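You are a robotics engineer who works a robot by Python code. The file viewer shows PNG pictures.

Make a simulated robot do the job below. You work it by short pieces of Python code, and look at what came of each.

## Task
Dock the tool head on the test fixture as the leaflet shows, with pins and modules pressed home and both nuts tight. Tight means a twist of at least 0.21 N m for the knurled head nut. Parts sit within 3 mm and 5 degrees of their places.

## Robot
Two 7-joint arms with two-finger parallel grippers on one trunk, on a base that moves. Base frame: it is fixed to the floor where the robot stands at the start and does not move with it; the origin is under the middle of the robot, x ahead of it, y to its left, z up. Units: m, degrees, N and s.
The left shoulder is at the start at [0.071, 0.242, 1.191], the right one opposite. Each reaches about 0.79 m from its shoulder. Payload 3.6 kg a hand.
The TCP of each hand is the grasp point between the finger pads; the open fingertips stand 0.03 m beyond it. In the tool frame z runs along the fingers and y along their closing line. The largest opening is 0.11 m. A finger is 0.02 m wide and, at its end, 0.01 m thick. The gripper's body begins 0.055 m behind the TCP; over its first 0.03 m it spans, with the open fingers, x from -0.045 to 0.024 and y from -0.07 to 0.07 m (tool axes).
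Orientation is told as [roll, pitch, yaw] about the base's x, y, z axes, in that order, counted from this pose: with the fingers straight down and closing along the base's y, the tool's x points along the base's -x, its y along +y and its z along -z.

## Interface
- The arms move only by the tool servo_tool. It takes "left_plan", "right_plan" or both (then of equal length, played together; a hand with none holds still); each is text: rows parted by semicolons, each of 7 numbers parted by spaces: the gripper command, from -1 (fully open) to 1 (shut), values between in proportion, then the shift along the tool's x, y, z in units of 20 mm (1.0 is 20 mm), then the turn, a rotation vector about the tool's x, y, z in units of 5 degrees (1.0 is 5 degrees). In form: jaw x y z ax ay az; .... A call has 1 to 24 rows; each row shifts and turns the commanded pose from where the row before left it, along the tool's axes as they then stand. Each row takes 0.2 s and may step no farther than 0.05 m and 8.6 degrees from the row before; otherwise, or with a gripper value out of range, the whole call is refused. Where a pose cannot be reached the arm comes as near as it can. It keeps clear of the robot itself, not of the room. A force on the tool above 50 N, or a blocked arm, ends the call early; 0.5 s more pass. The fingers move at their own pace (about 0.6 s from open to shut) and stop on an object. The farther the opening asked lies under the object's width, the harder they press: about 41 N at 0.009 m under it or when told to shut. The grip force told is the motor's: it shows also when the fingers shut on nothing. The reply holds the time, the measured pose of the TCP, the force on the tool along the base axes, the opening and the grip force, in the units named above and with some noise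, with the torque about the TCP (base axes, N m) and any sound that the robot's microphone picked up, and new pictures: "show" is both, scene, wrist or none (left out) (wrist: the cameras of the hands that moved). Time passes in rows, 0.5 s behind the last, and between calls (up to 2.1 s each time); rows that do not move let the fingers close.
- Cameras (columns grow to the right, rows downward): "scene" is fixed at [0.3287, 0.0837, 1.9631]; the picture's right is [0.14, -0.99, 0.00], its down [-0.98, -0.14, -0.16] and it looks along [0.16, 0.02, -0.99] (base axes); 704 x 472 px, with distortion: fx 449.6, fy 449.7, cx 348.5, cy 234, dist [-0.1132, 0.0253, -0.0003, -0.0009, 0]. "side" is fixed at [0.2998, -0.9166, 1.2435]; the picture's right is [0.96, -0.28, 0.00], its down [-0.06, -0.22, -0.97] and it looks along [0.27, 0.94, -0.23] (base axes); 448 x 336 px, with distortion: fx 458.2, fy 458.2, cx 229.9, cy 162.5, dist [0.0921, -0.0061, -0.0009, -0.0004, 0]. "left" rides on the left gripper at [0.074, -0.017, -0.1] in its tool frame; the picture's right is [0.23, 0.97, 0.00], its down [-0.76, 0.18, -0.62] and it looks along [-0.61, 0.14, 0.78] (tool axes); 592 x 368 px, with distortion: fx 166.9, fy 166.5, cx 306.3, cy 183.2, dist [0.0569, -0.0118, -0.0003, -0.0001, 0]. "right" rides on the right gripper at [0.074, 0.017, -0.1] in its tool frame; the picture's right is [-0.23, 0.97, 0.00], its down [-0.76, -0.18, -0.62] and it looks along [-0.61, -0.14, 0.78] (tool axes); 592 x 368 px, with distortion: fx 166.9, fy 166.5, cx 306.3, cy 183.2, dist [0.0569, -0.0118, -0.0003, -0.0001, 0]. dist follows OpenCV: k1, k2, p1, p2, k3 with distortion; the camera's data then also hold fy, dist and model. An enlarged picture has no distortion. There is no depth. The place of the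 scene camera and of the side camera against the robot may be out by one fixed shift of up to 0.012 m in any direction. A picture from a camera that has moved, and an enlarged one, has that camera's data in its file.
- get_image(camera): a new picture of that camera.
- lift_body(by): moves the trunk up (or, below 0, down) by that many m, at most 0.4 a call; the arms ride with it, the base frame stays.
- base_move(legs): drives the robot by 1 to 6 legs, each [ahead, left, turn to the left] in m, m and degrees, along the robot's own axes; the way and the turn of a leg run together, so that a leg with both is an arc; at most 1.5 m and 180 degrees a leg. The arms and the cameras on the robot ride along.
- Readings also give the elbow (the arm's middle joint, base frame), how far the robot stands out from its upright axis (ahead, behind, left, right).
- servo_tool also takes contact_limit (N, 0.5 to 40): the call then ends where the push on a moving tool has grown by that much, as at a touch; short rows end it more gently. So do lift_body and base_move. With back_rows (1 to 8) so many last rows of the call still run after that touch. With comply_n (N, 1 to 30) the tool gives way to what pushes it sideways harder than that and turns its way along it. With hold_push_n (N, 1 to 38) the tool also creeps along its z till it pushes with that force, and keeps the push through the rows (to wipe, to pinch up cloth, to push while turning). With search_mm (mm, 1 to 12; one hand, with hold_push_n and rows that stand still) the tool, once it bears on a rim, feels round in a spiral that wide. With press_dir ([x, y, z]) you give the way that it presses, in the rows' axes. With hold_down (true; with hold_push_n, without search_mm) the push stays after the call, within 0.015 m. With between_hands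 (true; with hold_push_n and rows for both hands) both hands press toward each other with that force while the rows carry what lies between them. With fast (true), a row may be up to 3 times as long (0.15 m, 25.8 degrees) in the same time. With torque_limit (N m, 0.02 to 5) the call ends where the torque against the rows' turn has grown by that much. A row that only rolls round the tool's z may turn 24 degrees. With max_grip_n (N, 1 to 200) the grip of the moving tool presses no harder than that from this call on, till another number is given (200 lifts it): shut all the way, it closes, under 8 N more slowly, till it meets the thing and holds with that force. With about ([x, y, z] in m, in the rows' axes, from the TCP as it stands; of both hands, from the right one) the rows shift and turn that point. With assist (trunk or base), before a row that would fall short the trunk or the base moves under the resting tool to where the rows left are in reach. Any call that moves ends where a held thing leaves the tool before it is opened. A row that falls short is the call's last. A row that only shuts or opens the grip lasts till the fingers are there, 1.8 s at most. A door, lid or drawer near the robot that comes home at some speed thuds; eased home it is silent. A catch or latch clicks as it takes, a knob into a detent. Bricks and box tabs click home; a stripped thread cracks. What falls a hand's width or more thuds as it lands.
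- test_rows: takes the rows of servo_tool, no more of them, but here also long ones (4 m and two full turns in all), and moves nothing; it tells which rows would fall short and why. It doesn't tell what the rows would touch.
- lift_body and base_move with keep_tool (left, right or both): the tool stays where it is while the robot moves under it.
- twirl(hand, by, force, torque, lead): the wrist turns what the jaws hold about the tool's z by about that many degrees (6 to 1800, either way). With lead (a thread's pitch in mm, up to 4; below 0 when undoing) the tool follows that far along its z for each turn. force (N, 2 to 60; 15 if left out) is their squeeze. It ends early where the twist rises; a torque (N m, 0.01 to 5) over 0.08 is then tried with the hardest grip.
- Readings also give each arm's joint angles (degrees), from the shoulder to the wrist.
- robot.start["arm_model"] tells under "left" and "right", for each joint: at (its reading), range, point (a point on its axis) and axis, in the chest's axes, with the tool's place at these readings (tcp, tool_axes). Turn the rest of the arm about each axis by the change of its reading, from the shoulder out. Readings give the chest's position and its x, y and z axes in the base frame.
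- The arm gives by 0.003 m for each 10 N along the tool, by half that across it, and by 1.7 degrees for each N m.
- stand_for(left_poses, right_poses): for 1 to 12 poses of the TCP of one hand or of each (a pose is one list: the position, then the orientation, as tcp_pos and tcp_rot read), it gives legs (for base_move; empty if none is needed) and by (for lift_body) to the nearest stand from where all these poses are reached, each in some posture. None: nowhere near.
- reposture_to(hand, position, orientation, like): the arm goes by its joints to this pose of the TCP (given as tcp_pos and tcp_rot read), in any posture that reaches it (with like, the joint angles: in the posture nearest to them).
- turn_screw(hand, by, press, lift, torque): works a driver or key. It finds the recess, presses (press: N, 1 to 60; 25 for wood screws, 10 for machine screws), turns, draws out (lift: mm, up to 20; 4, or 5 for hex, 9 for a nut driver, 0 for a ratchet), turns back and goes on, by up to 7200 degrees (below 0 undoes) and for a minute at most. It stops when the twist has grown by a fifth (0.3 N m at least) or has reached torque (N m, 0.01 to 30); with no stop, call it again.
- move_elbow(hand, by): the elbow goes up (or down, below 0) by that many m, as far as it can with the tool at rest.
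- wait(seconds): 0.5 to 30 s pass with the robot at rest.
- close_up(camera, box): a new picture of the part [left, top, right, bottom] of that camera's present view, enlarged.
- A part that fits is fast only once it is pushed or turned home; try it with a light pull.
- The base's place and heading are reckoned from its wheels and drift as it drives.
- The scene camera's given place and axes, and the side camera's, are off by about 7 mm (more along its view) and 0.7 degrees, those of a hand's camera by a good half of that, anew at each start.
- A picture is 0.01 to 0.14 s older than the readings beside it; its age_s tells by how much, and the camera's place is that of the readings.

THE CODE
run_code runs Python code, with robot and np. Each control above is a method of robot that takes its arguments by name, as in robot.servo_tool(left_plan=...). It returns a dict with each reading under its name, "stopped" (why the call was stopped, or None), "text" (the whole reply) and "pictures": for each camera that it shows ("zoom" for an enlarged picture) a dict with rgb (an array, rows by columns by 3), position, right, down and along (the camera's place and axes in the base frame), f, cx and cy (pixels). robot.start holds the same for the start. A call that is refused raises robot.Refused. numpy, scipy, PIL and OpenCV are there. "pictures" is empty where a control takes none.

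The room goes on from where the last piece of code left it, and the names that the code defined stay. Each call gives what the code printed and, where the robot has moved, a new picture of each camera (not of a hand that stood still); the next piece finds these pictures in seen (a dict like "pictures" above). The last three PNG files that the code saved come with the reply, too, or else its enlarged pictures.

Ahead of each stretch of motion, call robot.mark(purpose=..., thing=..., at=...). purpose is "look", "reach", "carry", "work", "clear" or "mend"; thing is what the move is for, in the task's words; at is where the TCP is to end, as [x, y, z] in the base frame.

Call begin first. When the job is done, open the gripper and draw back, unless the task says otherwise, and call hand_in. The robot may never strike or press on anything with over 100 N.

Request:
begin()

```text
The code runs in /workdir/runs/start0.
time: 0.0
left_tcp_pos: [0.3678, 0.3342, 1.1407]
left_tcp_rot: [0.0, 0.0, 0.0]
left_contact_force: [-0.7, -0.3, 0.7]
left_torque: [-0.02, 0.0, 0.01]
left_opening: 0.1101
left_grasp_force: 0.0
left_joint angles: [111.7, 73.1, -76.5, 122.5, 163.7, -141.8, 108.5]
left_elbow: [0.1855, 0.5336, 1.2239]
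right_tcp_pos: [0.4097, -0.0319, 1.2177]
right_tcp_rot: [0.0, 0.0, 0.0]
right_contact_force: [0.2, 0.3, 0.0]
right_torque: [0.0, 0.03, 0.03]
right_opening: 0.11
right_grasp_force: 0.0
right_joint angles: [134.3, 16.8, -94.6, 93.4, -93.4, 115.4, -141.9]
right_elbow: [0.3211, -0.3026, 1.3719]
trunk travel left (down, up): [-0.307, 0.456]
robot x, y, heading: [0.0016, -0.0009, -0.4]
stands out: [0.469, 0.304, 0.601, 0.363]
chest position: [0.0502, 0.0001, 1.1936]
chest axes: [[0.9899, 0.0, -0.1417], [0.0, 1.0, -0.0002], [0.1417, 0.0002, 0.9899]]
at 0 s; pictures: scene, right, left, side
```

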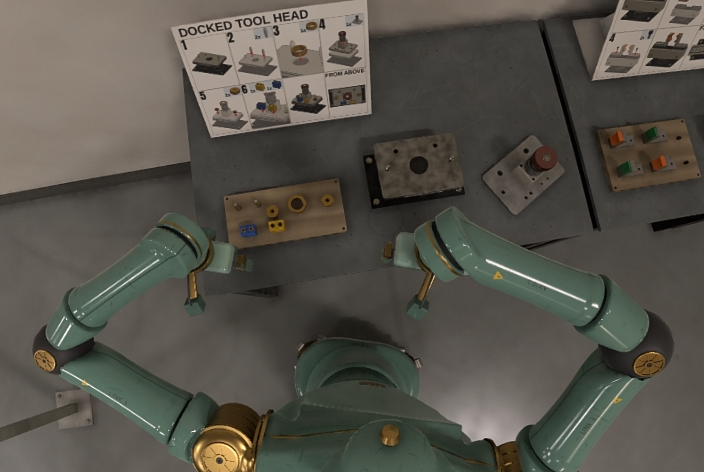

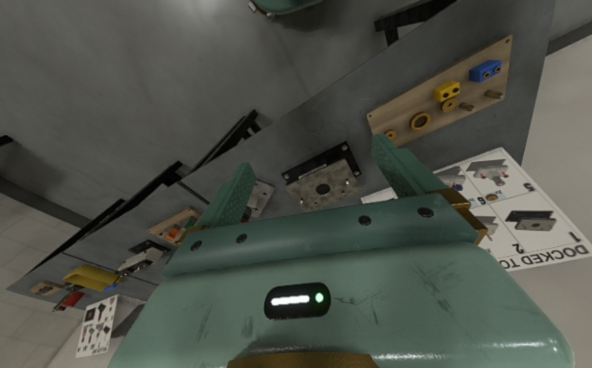

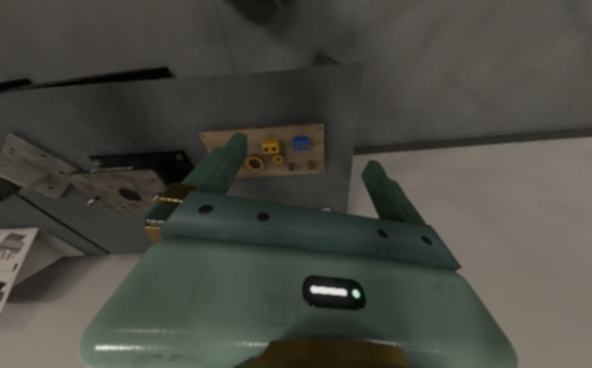

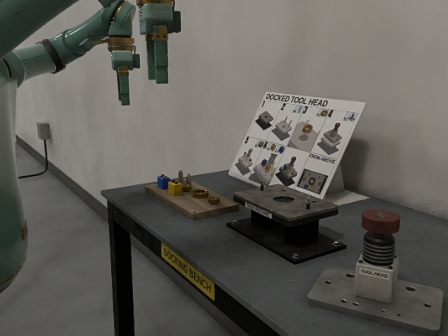

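```python
from PIL import Image
def save(p,name,scale=1):
    im=Image.fromarray(p['rgb'] if isinstance(p,dict) else p)
    if scale!=1: im=im.resize((int(im.width*scale),int(im.height*scale)),Image.LANCZOS)
    im.save(name)
r=robot.close_up(camera='scene',box=[165,0,385,145])
print(r['text']); z=r['pictures']['zoom']; print({k:(v if k!='rgb' else v.shape) for k,v in z.items()})
print(robot.start.keys())
print(robot.start['arm_model'])
```

```text
3.03 times; it has an f, cx and cy of its own
{'position': array([0.3287, 0.0837, 1.9631]), 'right': array([ 0.1409, -0.99  ,  0.    ]), 'down': array([-0.9774, -0.1391, -0.1594]), 'along': array([ 0.1578,  0.0225, -0.9872]), 'f': 1364.0, 'cx': 586.5, 'cy': 744.9, 'age_s': 0.086, 'rgb': (474, 704, 3)}
dict_keys(['stopped', 'text', 'time', 'left_tcp_pos', 'left_tcp_rot', 'left_contact_force', 'left_torque', 'left_opening', 'left_grasp_force', 'left_joint angles', 'left_elbow', 'right_tcp_pos', 'right_tcp_rot', 'right_contact_force', 'right_torque', 'right_opening', 'right_grasp_force', 'right_joint angles', 'right_elbow', 'trunk travel left (down, up)', 'robot x, y, heading', 'stands out', 'chest position', 'chest axes', 'pictures', 'arm_model'])
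{'left': {'at': [111.68, 73.07, -76.45, 122.51, 163.73, -141.8, 108.54], 'range': [[-66.0, 170.0], [-23.0, 147.0], [-147.0, 147.0], [2.0, 144.0], [-164.0, 164.0], [-164.0, 164.0], [-172.0, 172.0]], 'point': [[0.0194, 0.1735, 0.0002], [0.0194, 0.2415, 0.0002], [0.0447, 0.3311, 0.0103], [0.1265, 0.5317, 0.0503], [0.1923, 0.4814, 0.1], [0.2922, 0.334, 0.1814], [0.3, 0.334, 0.127]], 'axis': [[0.0, -1.0, -0.0002], [-0.3699, -0.0001, 0.9291], [-0.2705, -0.9566, -0.1079], [0.5678, -0.0681, -0.8203], [-0.5102, 0.753, -0.4156], [-0.8839, 0.2744, 0.3787], [-0.1418, -0.0001, 0.9899]], 'slides': [False, False, False, False, False, False, False], 'tcp': [0.3192, 0.334, -0.0067], 'tool_axes': [[-0.9899, -0.001, -0.1418], [-0.001, 1.0, -0.0001], [0.1418, 0.0001, -0.9899]]}, 'right': {'at': [134.34, 16.81, -94.59, 93.42, -93.42, 115.43, -141.91], 'range': [[-66.0, 170.0], [-23.0, 147.0], [-147.0, 147.0], [2.0, 144.0], [-164.0, 164.0], [-164.0, 164.0], [-172.0, 172.0]], 'point': [[0.0194, -0.1739, 0.0002], [0.0194, -0.2419, 0.0002], [0.0835, -0.269, 0.0628], [0.2406, -0.3043, 0.2132], [0.2813, -0.2217, 0.2426], [0.3245, -0.0318, 0.263], [0.3323, -0.0318, 0.2085]], 'axis': [[0.0, -1.0, -0.0002], [0.6992, 0.0001, -0.7149], [0.6843, -0.2893, 0.6693], [-0.6805, 0.0765, 0.7288], [0.2207, 0.9698, 0.1043], [-0.4585, 0.6814, -0.5705], [0.1413, 0.0002, -0.99]], 'slides': [False, False, False, False, False, False, False], 'tcp': [0.3513, -0.0317, 0.0749], 'tool_axes': [[-0.99, -0.0004, -0.1413], [-0.0004, 1.0, 0.0002], [0.1413, 0.0002, -0.99]]}}
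at 0 s; pictures: 002_zoom.png
```

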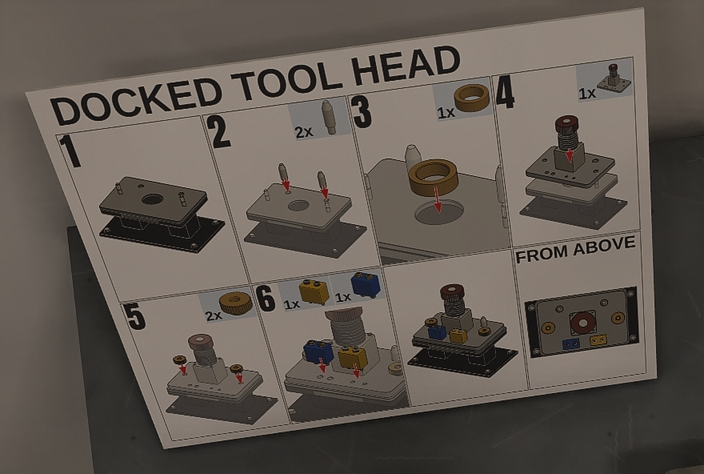

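```python
def zoom(cam,box,name=None,scale=1,gamma=None):
    r=robot.close_up(camera=cam,box=box); z=r['pictures']['zoom']
    if name:
        a=z['rgb']
        if gamma: a=(255*(a/255.)**gamma).astype(np.uint8)
        save(a,name,scale)
    return z
a=zoom('scene',[175,15,285,90],'a.png',1.6,0.7)
b=zoom('scene',[265,5,375,80],'b.png',1.6,0.7)
c=zoom('scene',[190,68,300,143],'c.png',1.6,0.7)
```

```text
at 0 s; pictures: a.png, b.png, c.png
```

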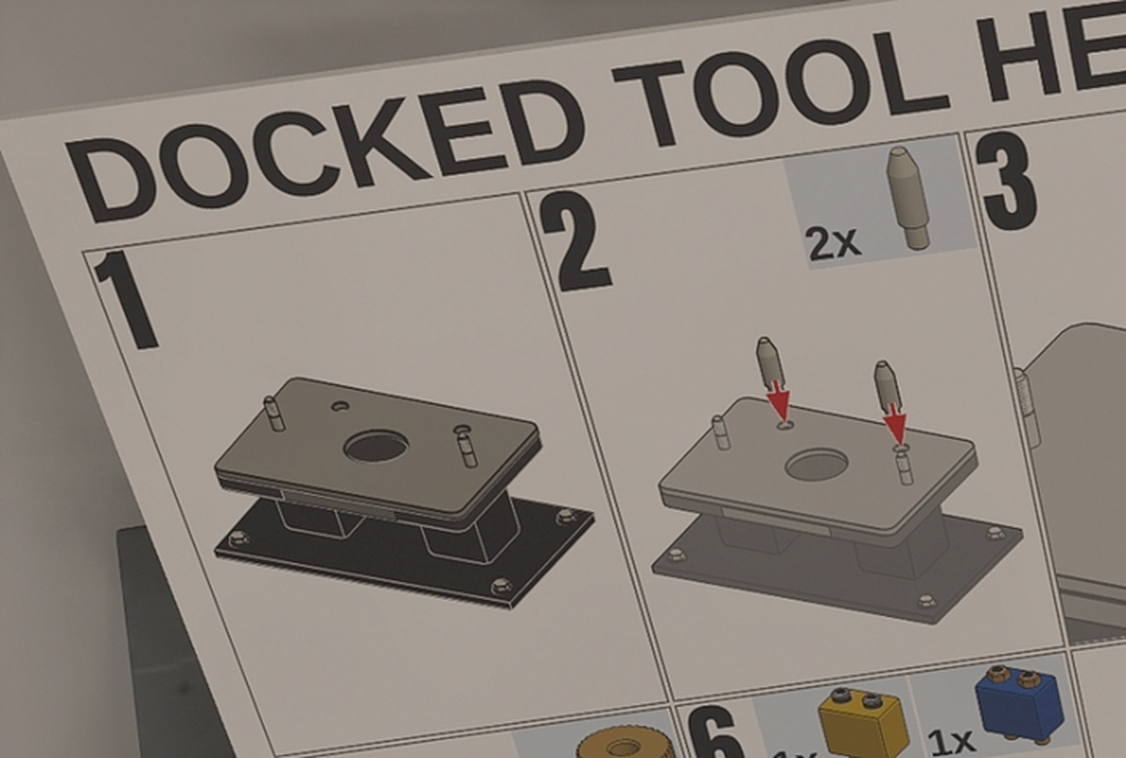

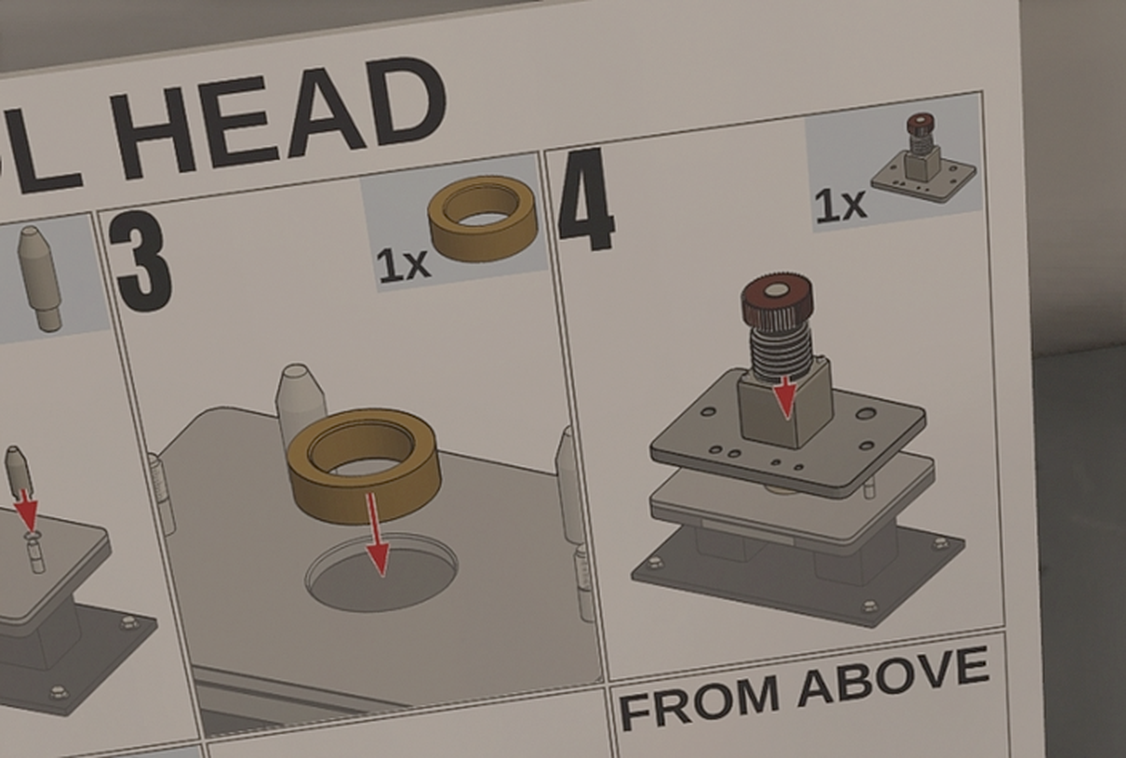

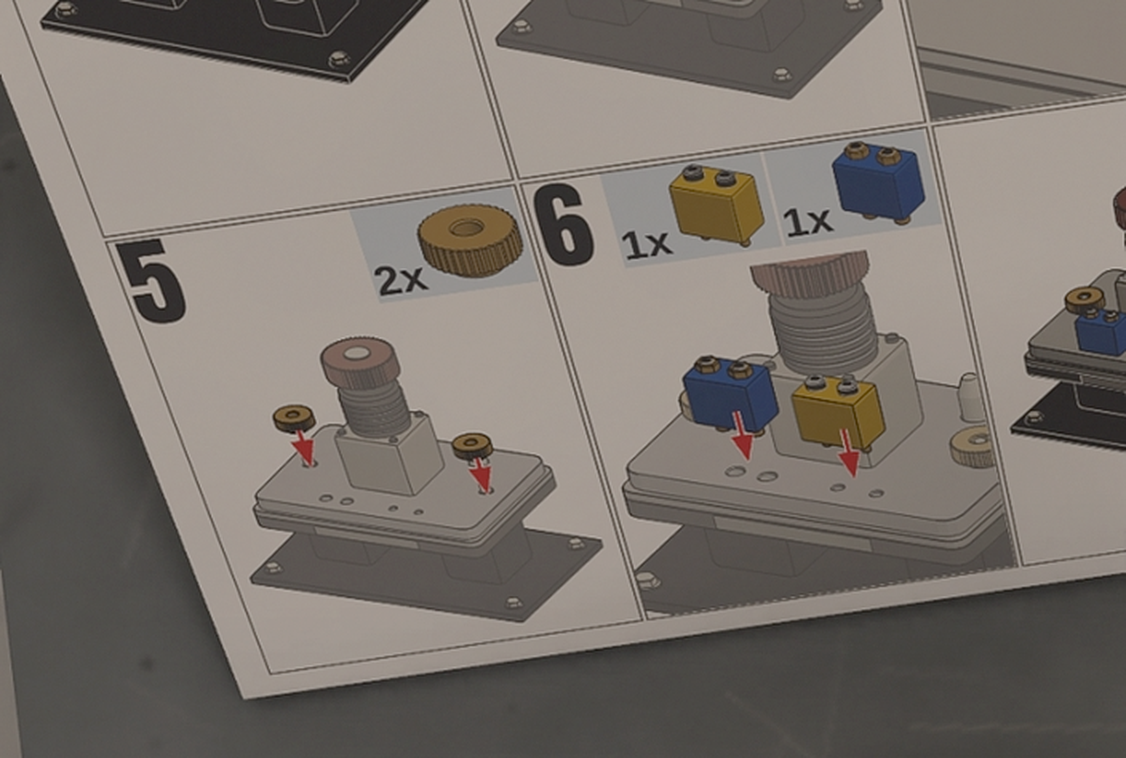

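```python
a=zoom('scene',[280,60,380,127],'a.png',1.6,0.7)
b=zoom('scene',[220,170,352,256],'b.png',1.6,0.7)
c=zoom('scene',[355,128,475,212],'c.png',1.6,0.7)
```

```text
at 0 s; pictures: a.png, b.png, c.png
```

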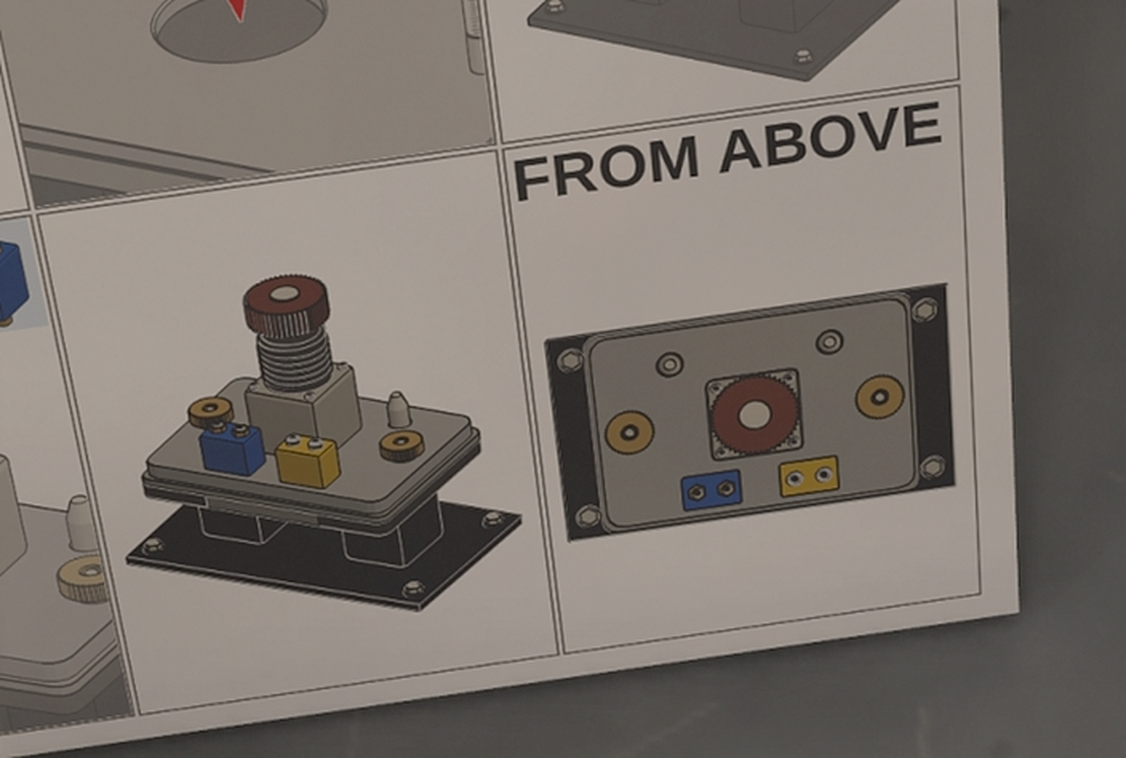

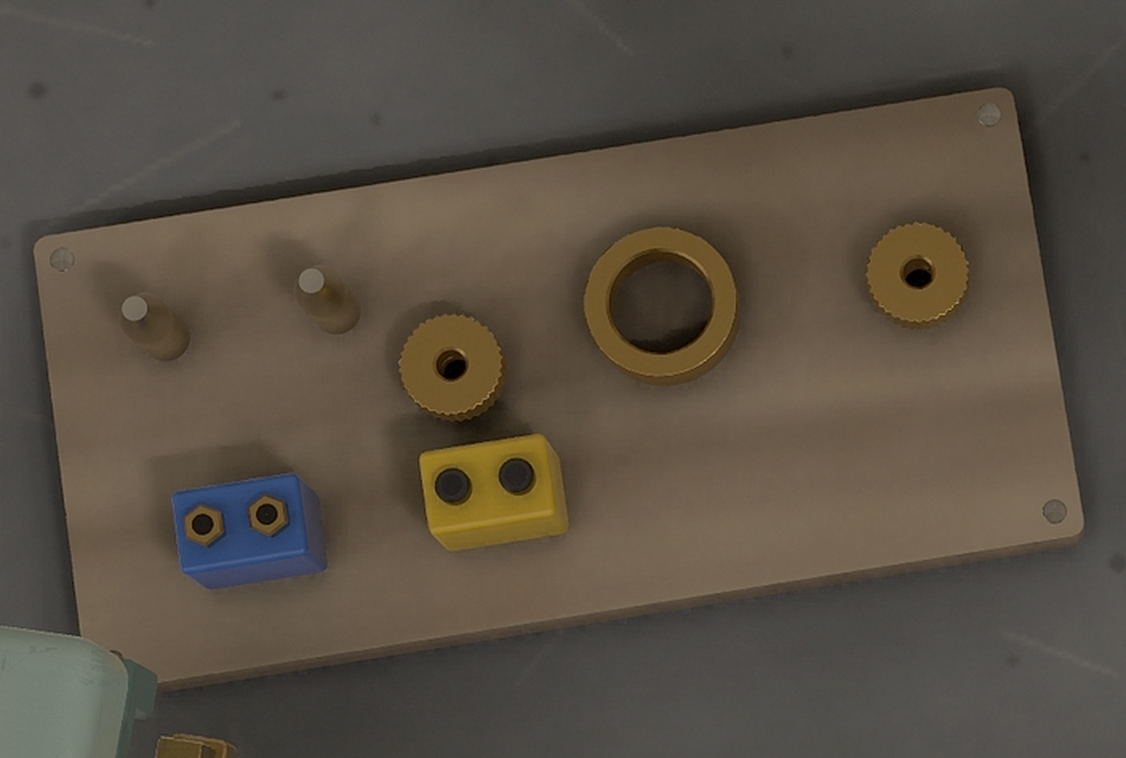

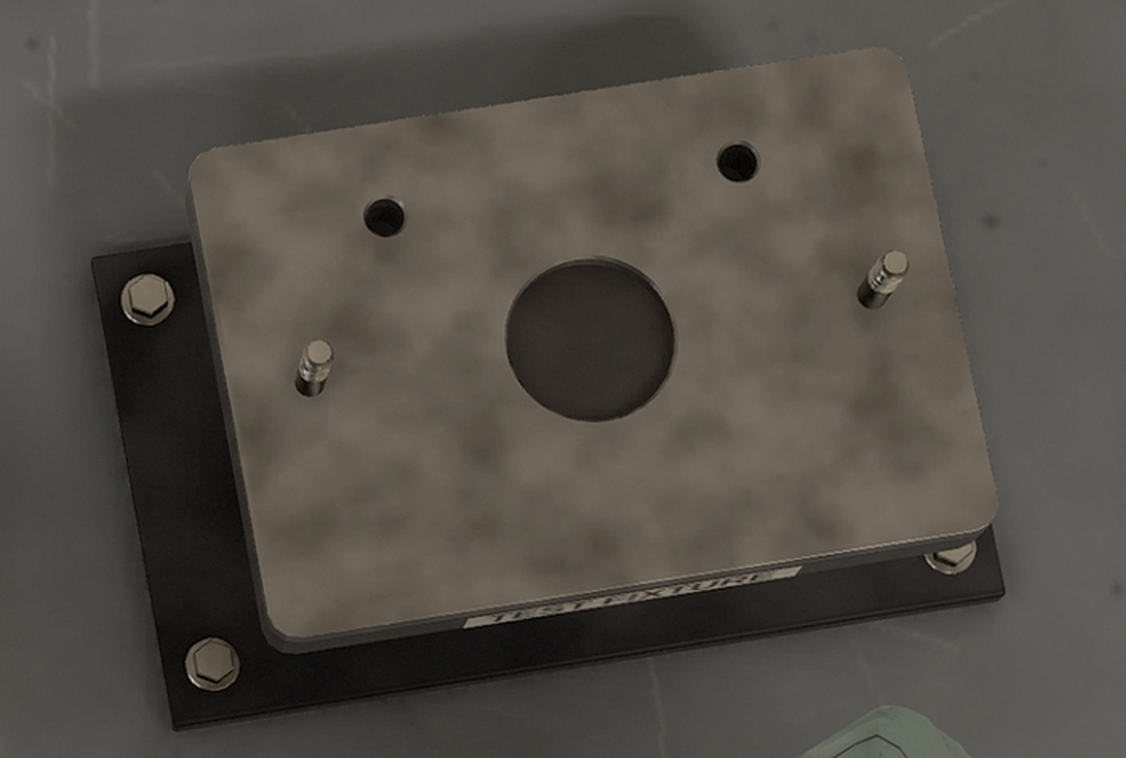

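```python
S_board=b; S_fix=c
S_head=zoom('scene',[465,130,590,220],'a.png',1.6,0.7)
D_board=zoom('side',[140,160,245,230],'b.png',2.2,0.7)
D_fix=zoom('side',[222,175,352,270],'c.png',2.2,0.7)
for z in (S_board,S_fix,S_head,D_board,D_fix): print({k:(v if k!='rgb' else v.shape) for k,v in z.items()})
```

```text
{'position': array([0.3287, 0.0837, 1.9631]), 'right': array([ 0.1409, -0.99  ,  0.    ]), 'down': array([-0.9774, -0.1391, -0.1594]), 'along': array([ 0.1578,  0.0225, -0.9872]), 'f': 2371.8, 'cx': 685.3, 'cy': 348.6, 'age_s': 0.086, 'rgb': (474, 704, 3)}
{'position': array([0.3287, 0.0837, 1.9631]), 'right': array([ 0.1409, -0.99  ,  0.    ]), 'down': array([-0.9774, -0.1391, -0.1594]), 'along': array([ 0.1578,  0.0225, -0.9872]), 'f': 2487.7, 'cx': -21.8, 'cy': 595.4, 'age_s': 0.086, 'rgb': (474, 704, 3)}
{'position': array([0.3287, 0.0837, 1.9631]), 'right': array([ 0.1409, -0.99  ,  0.    ]), 'down': array([-0.9774, -0.1391, -0.1594]), 'along': array([ 0.1578,  0.0225, -0.9872]), 'f': 2263.3, 'cx': -576.9, 'cy': 544.4, 'age_s': 0.086, 'rgb': (474, 704, 3)}
{'position': array([ 0.2998, -0.9166,  1.2435]), 'right': array([ 0.9611, -0.2763,  0.    ]), 'down': array([-0.0629, -0.219 , -0.9737]), 'along': array([ 0.269 ,  0.9358, -0.2278]), 'f': 1961.5, 'cx': 383.3, 'cy': 27.4, 'age_s': 0.103, 'rgb': (333, 448, 3)}
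{'position': array([ 0.2998, -0.9166,  1.2435]), 'right': array([ 0.9611, -0.2763,  0.    ]), 'down': array([-0.0629, -0.219 , -0.9737]), 'along': array([ 0.269 ,  0.9358, -0.2278]), 'f': 1588.2, 'cx': 27.3, 'cy': -40.8, 'age_s': 0.103, 'rgb': (333, 448, 3)}
at 0 s; pictures: a.png, b.png, c.png
```

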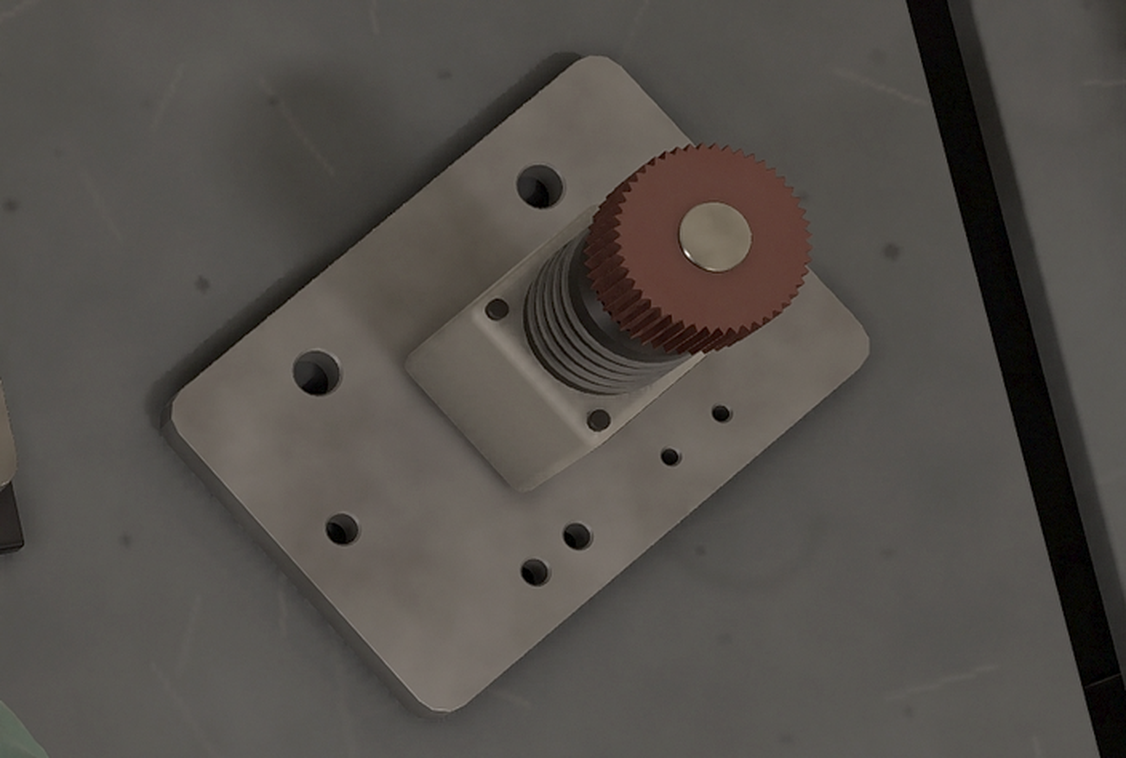

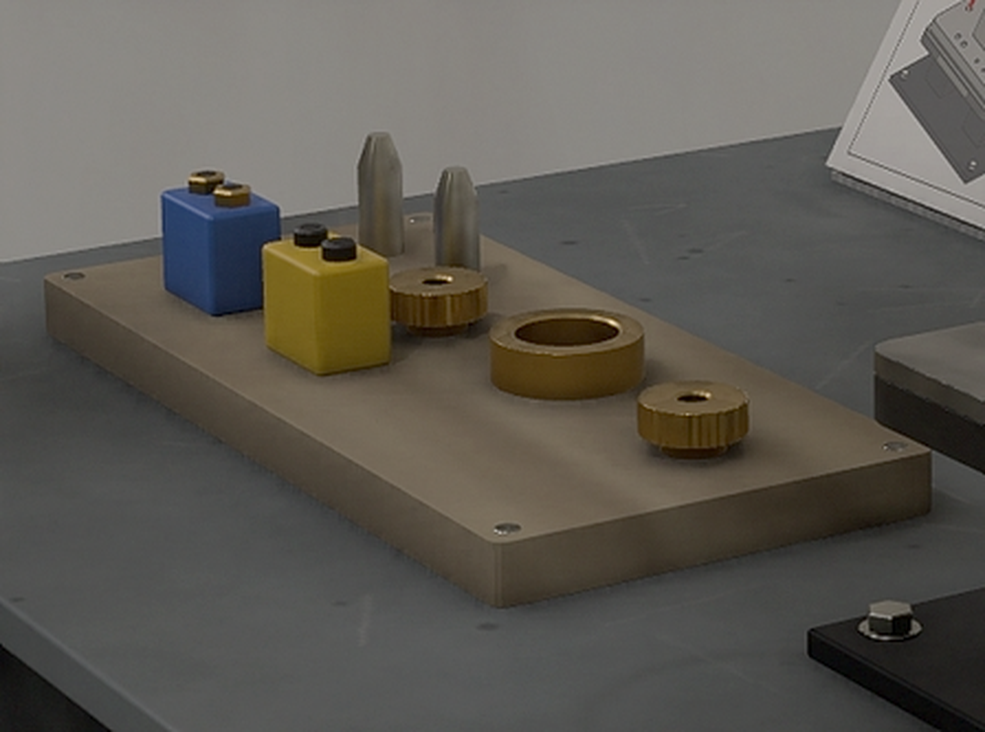

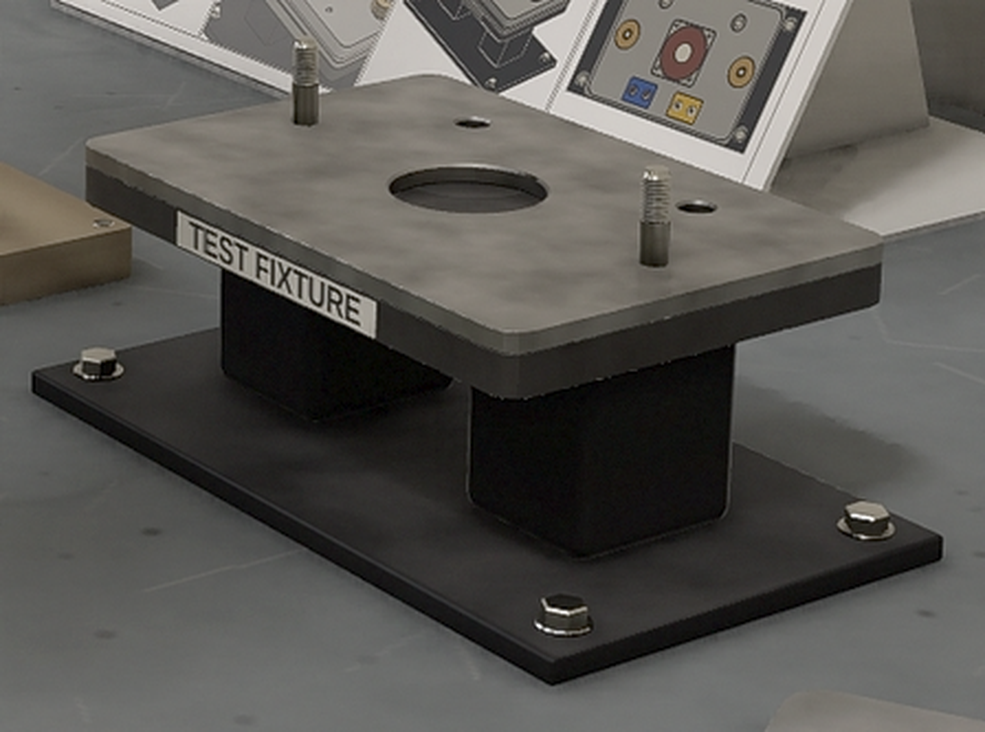

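```python
D_head=zoom('side',[295,205,448,335],'a.png',2.2,0.7)
D_hands=zoom('side',[90,20,210,110],'b.png',2.2,0.7)
R0=zoom('right',[270,130,380,215],'c.png',1.8,0.7)
for z in (D_head,D_hands,R0): print({k:(v if k!='rgb' else v.shape) for k,v in z.items()})
for k,z in robot.start['pictures'].items(): print(k,{k:(v if k!='rgb' else v.shape) for k,v in z.items()})
```

```text
{'position': array([ 0.2998, -0.9166,  1.2435]), 'right': array([ 0.9611, -0.2763,  0.    ]), 'down': array([-0.0629, -0.219 , -0.9737]), 'along': array([ 0.269 ,  0.9358, -0.2278]), 'f': 1186.7, 'cx': -136.3, 'cy': -108.3, 'age_s': 0.103, 'rgb': (333, 448, 3)}
{'position': array([ 0.2998, -0.9166,  1.2435]), 'right': array([ 0.9611, -0.2763,  0.    ]), 'down': array([-0.0629, -0.219 , -0.9737]), 'along': array([ 0.269 ,  0.9358, -0.2278]), 'f': 1710.7, 'cx': 519.2, 'cy': 526.6, 'age_s': 0.103, 'rgb': (333, 448, 3)}
{'position': array([ 0.3368, -0.0142,  1.3186]), 'right': array([2.266e-01, 9.739e-01, 3.000e-04]), 'down': array([ 0.7622, -0.1776,  0.6226]), 'along': array([ 0.6064, -0.1408, -0.7826]), 'f': 734.6, 'cx': 215.1, 'cy': 233.2, 'age_s': 0.1, 'rgb': (373, 592, 3)}
scene {'position': array([0.3287, 0.0837, 1.9631]), 'right': array([ 0.1409, -0.99  ,  0.    ]), 'down': array([-0.9774, -0.1391, -0.1594]), 'along': array([ 0.1578,  0.0225, -0.9872]), 'f': 449.6, 'cx': 348.5, 'cy': 234.0, 'fy': 449.7, 'dist': array([-0.1132,  0.0253, -0.0003, -0.0009,  0.    ]), 'model': 'radial', 'age_s': 0.086, 'rgb': (472, 704, 3)}
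right {'position': array([ 0.3368, -0.0142,  1.3186]), 'right': array([2.266e-01, 9.739e-01, 3.000e-04]), 'down': array([ 0.7622, -0.1776,  0.6226]), 'along': array([ 0.6064, -0.1408, -0.7826]), 'f': 166.9, 'cx': 306.3, 'cy': 183.2, 'fy': 166.5, 'dist': array([ 0.0569, -0.0118, -0.0003, -0.0001,  0.    ]), 'model': 'radial', 'age_s': 0.1, 'rgb': (368, 592, 3)}
left {'position': array([0.2941, 0.3183, 1.2418]), 'right': array([-0.229 ,  0.9734,  0.001 ]), 'down': array([0.7613, 0.1785, 0.6233]), 'along': array([ 0.6066,  0.1434, -0.7819]), 'f': 166.9, 'cx': 306.3, 'cy': 183.2, 'fy': 166.5, 'dist': array([ 0.0569, -0.0118, -0.0003, -0.0001,  0.    ]), 'model': 'radial', 'age_s': 0.081, 'rgb': (368, 592, 3)}
side {'position': array([ 0.2998, -0.9166,  1.2435]), 'right': array([ 0.9611, -0.2763,  0.    ]), 'down': array([-0.0629, -0.219 , -0.9737]), 'along': array([ 0.269 ,  0.9358, -0.2278]), 'f': 458.2, 'cx': 229.9, 'cy': 162.5, 'fy': 458.2, 'dist': array([ 0.0921, -0.0061, -0.0009, -0.0004,  0.    ]), 'model': 'radial', 'age_s': 0.103, 'rgb': (336, 448, 3)}
at 0 s; pictures: a.png, b.png, c.png
```

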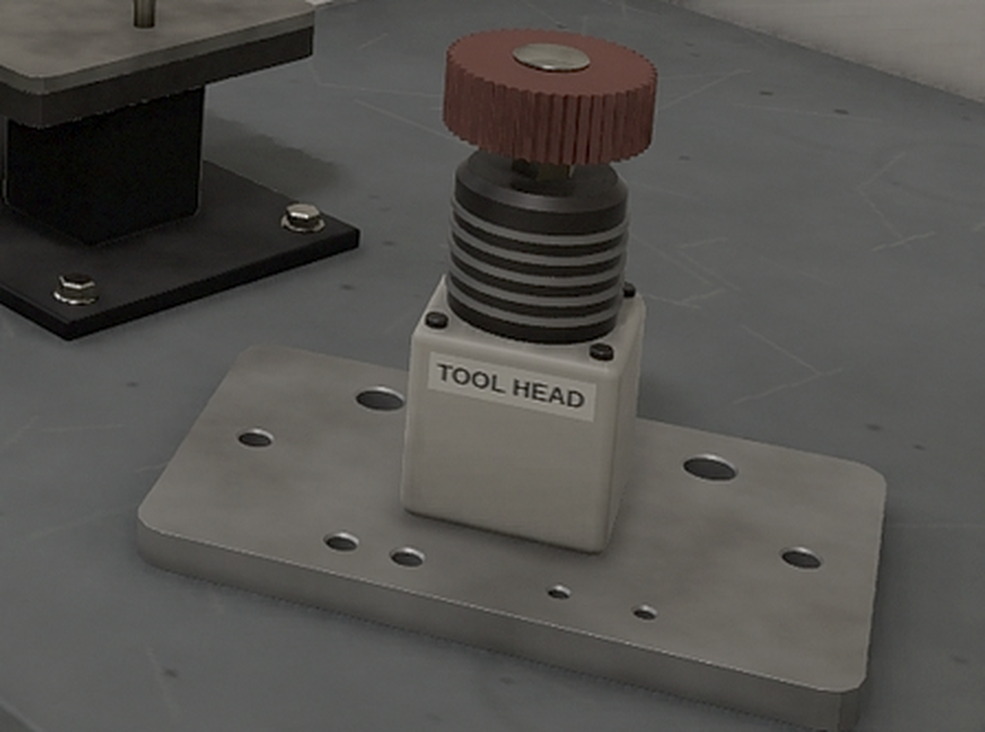

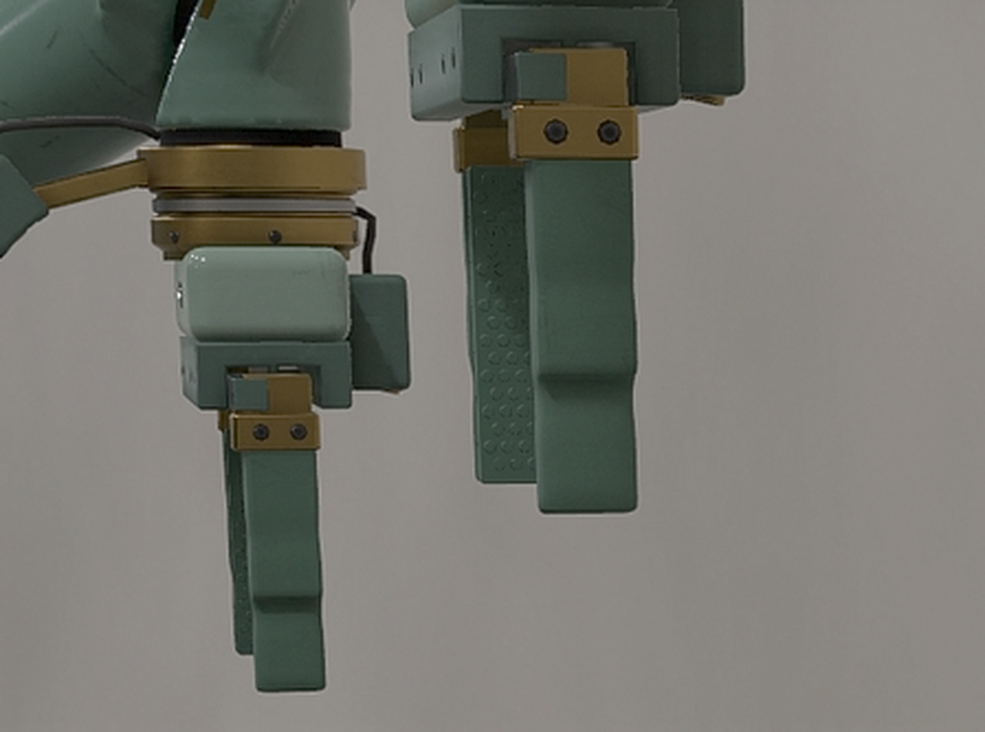

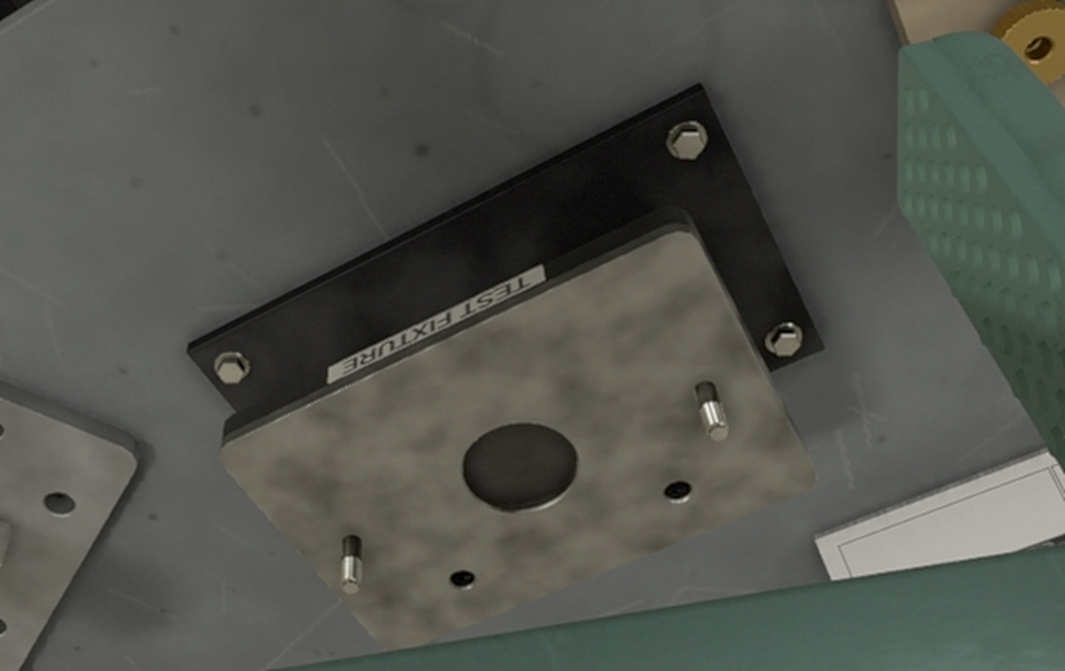

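```python
R0b=zoom('right',[365,30,525,150],'a.png',1.8,0.7)
L0b=zoom('left',[225,115,335,185],'b.png',1.8,0.7)
L0f=zoom('left',[55,140,205,225],'c.png',1.8,0.7)
for z in (R0b,L0b,L0f): print({k:(v if k!='rgb' else v.shape) for k,v in z.items()})
```

```text
{'position': array([ 0.3368, -0.0142,  1.3186]), 'right': array([2.266e-01, 9.739e-01, 3.000e-04]), 'down': array([ 0.7622, -0.1776,  0.6226]), 'along': array([ 0.6064, -0.1408, -0.7826]), 'f': 536.9, 'cx': -126.6, 'cy': 473.8, 'age_s': 0.1, 'rgb': (373, 592, 3)}
{'position': array([0.2941, 0.3183, 1.2418]), 'right': array([-0.229 ,  0.9734,  0.001 ]), 'down': array([0.7613, 0.1785, 0.6233]), 'along': array([ 0.6066,  0.1434, -0.7819]), 'f': 897.2, 'cx': 434.6, 'cy': 363.4, 'age_s': 0.081, 'rgb': (373, 592, 3)}
{'position': array([0.2941, 0.3183, 1.2418]), 'right': array([-0.229 ,  0.9734,  0.001 ]), 'down': array([0.7613, 0.1785, 0.6233]), 'along': array([ 0.6066,  0.1434, -0.7819]), 'f': 724.4, 'cx': 1022.0, 'cy': 189.3, 'age_s': 0.081, 'rgb': (373, 592, 3)}
at 0 s; pictures: a.png, b.png, c.png
```

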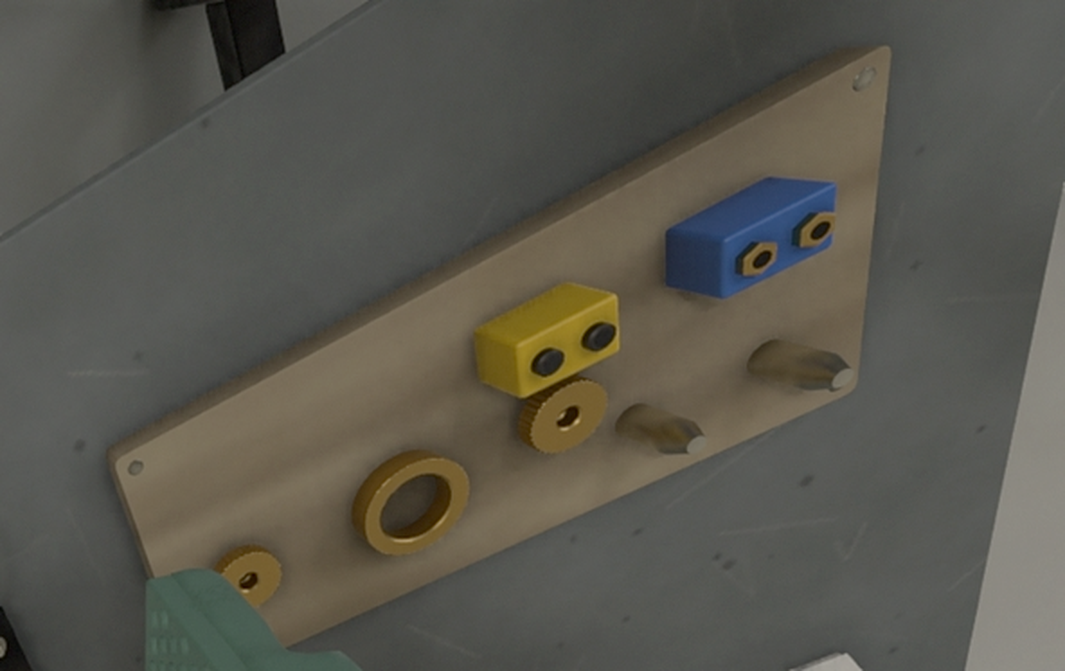

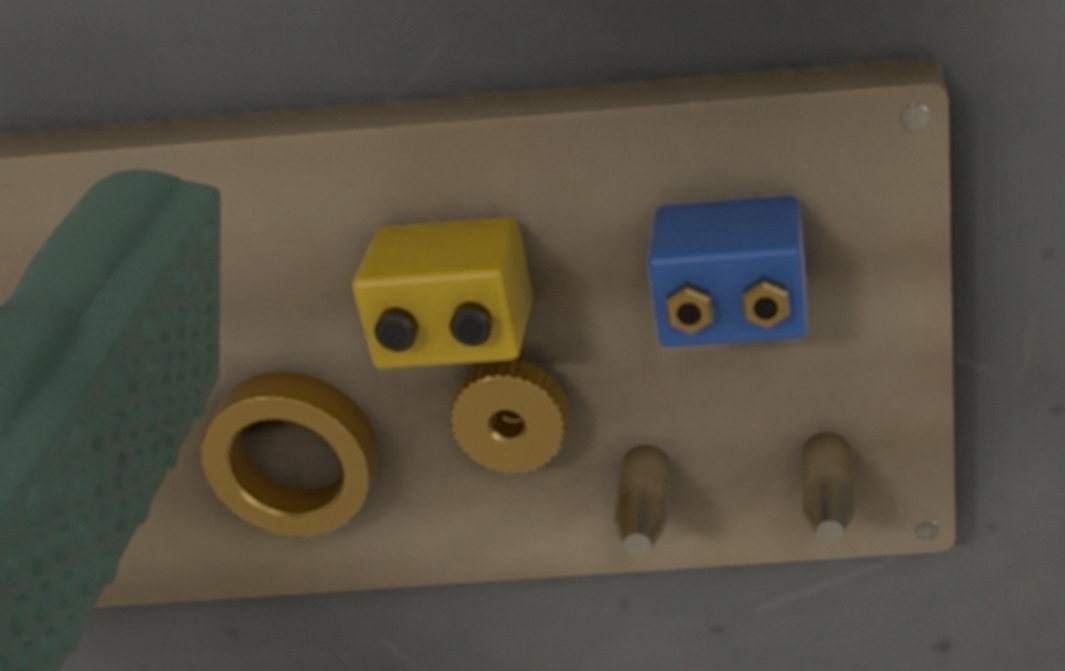

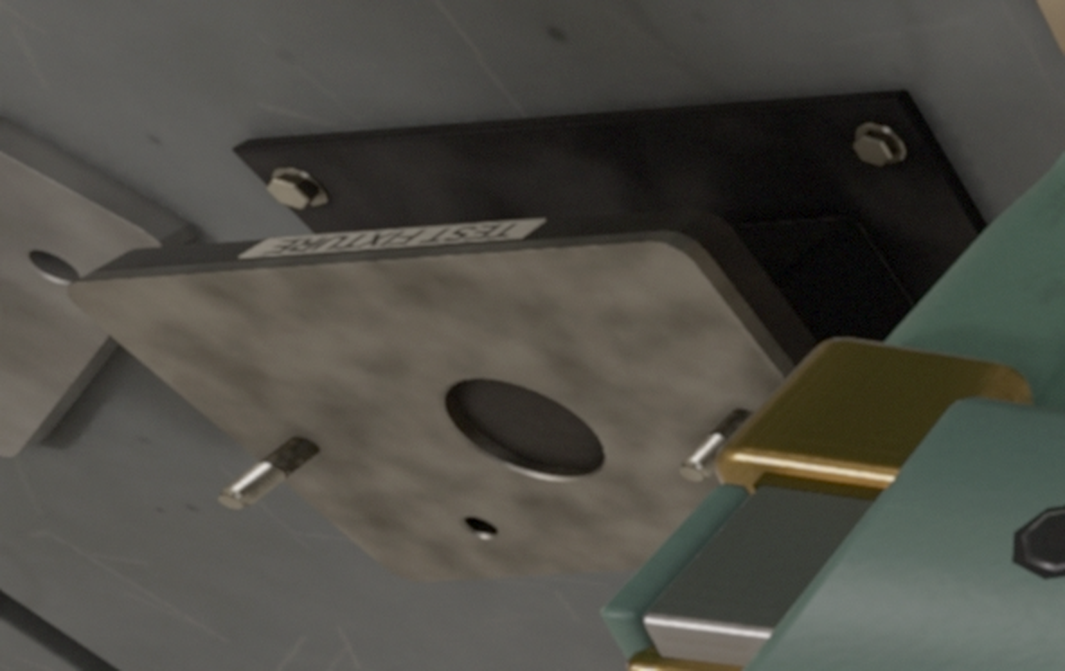

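```python
L0t=zoom('left',[195,115,435,235],'a.png',2.0,0.6)
R0t=zoom('right',[200,115,440,235],'b.png',2.0,0.6)
R0h=zoom('right',[225,160,305,225],'c.png',1.8,0.7)
for z in (L0t,R0t,R0h): print({k:(v if k!='rgb' else v.shape) for k,v in z.items()})
```

```text
{'position': array([0.2941, 0.3183, 1.2418]), 'right': array([-0.229 ,  0.9734,  0.001 ]), 'down': array([0.7613, 0.1785, 0.6233]), 'along': array([ 0.6066,  0.1434, -0.7819]), 'f': 422.2, 'cx': 275.3, 'cy': 206.8, 'age_s': 0.081, 'rgb': (373, 592, 3)}
{'position': array([ 0.3368, -0.0142,  1.3186]), 'right': array([2.266e-01, 9.739e-01, 3.000e-04]), 'down': array([ 0.7622, -0.1776,  0.6226]), 'along': array([ 0.6064, -0.1408, -0.7826]), 'f': 422.4, 'cx': 263.3, 'cy': 206.9, 'age_s': 0.1, 'rgb': (373, 592, 3)}
{'position': array([ 0.3368, -0.0142,  1.3186]), 'right': array([2.266e-01, 9.739e-01, 3.000e-04]), 'down': array([ 0.7622, -0.1776,  0.6226]), 'along': array([ 0.6064, -0.1408, -0.7826]), 'f': 958.4, 'cx': 530.1, 'cy': 133.4, 'age_s': 0.1, 'rgb': (373, 592, 3)}
at 0 s; pictures: a.png, b.png, c.png
```

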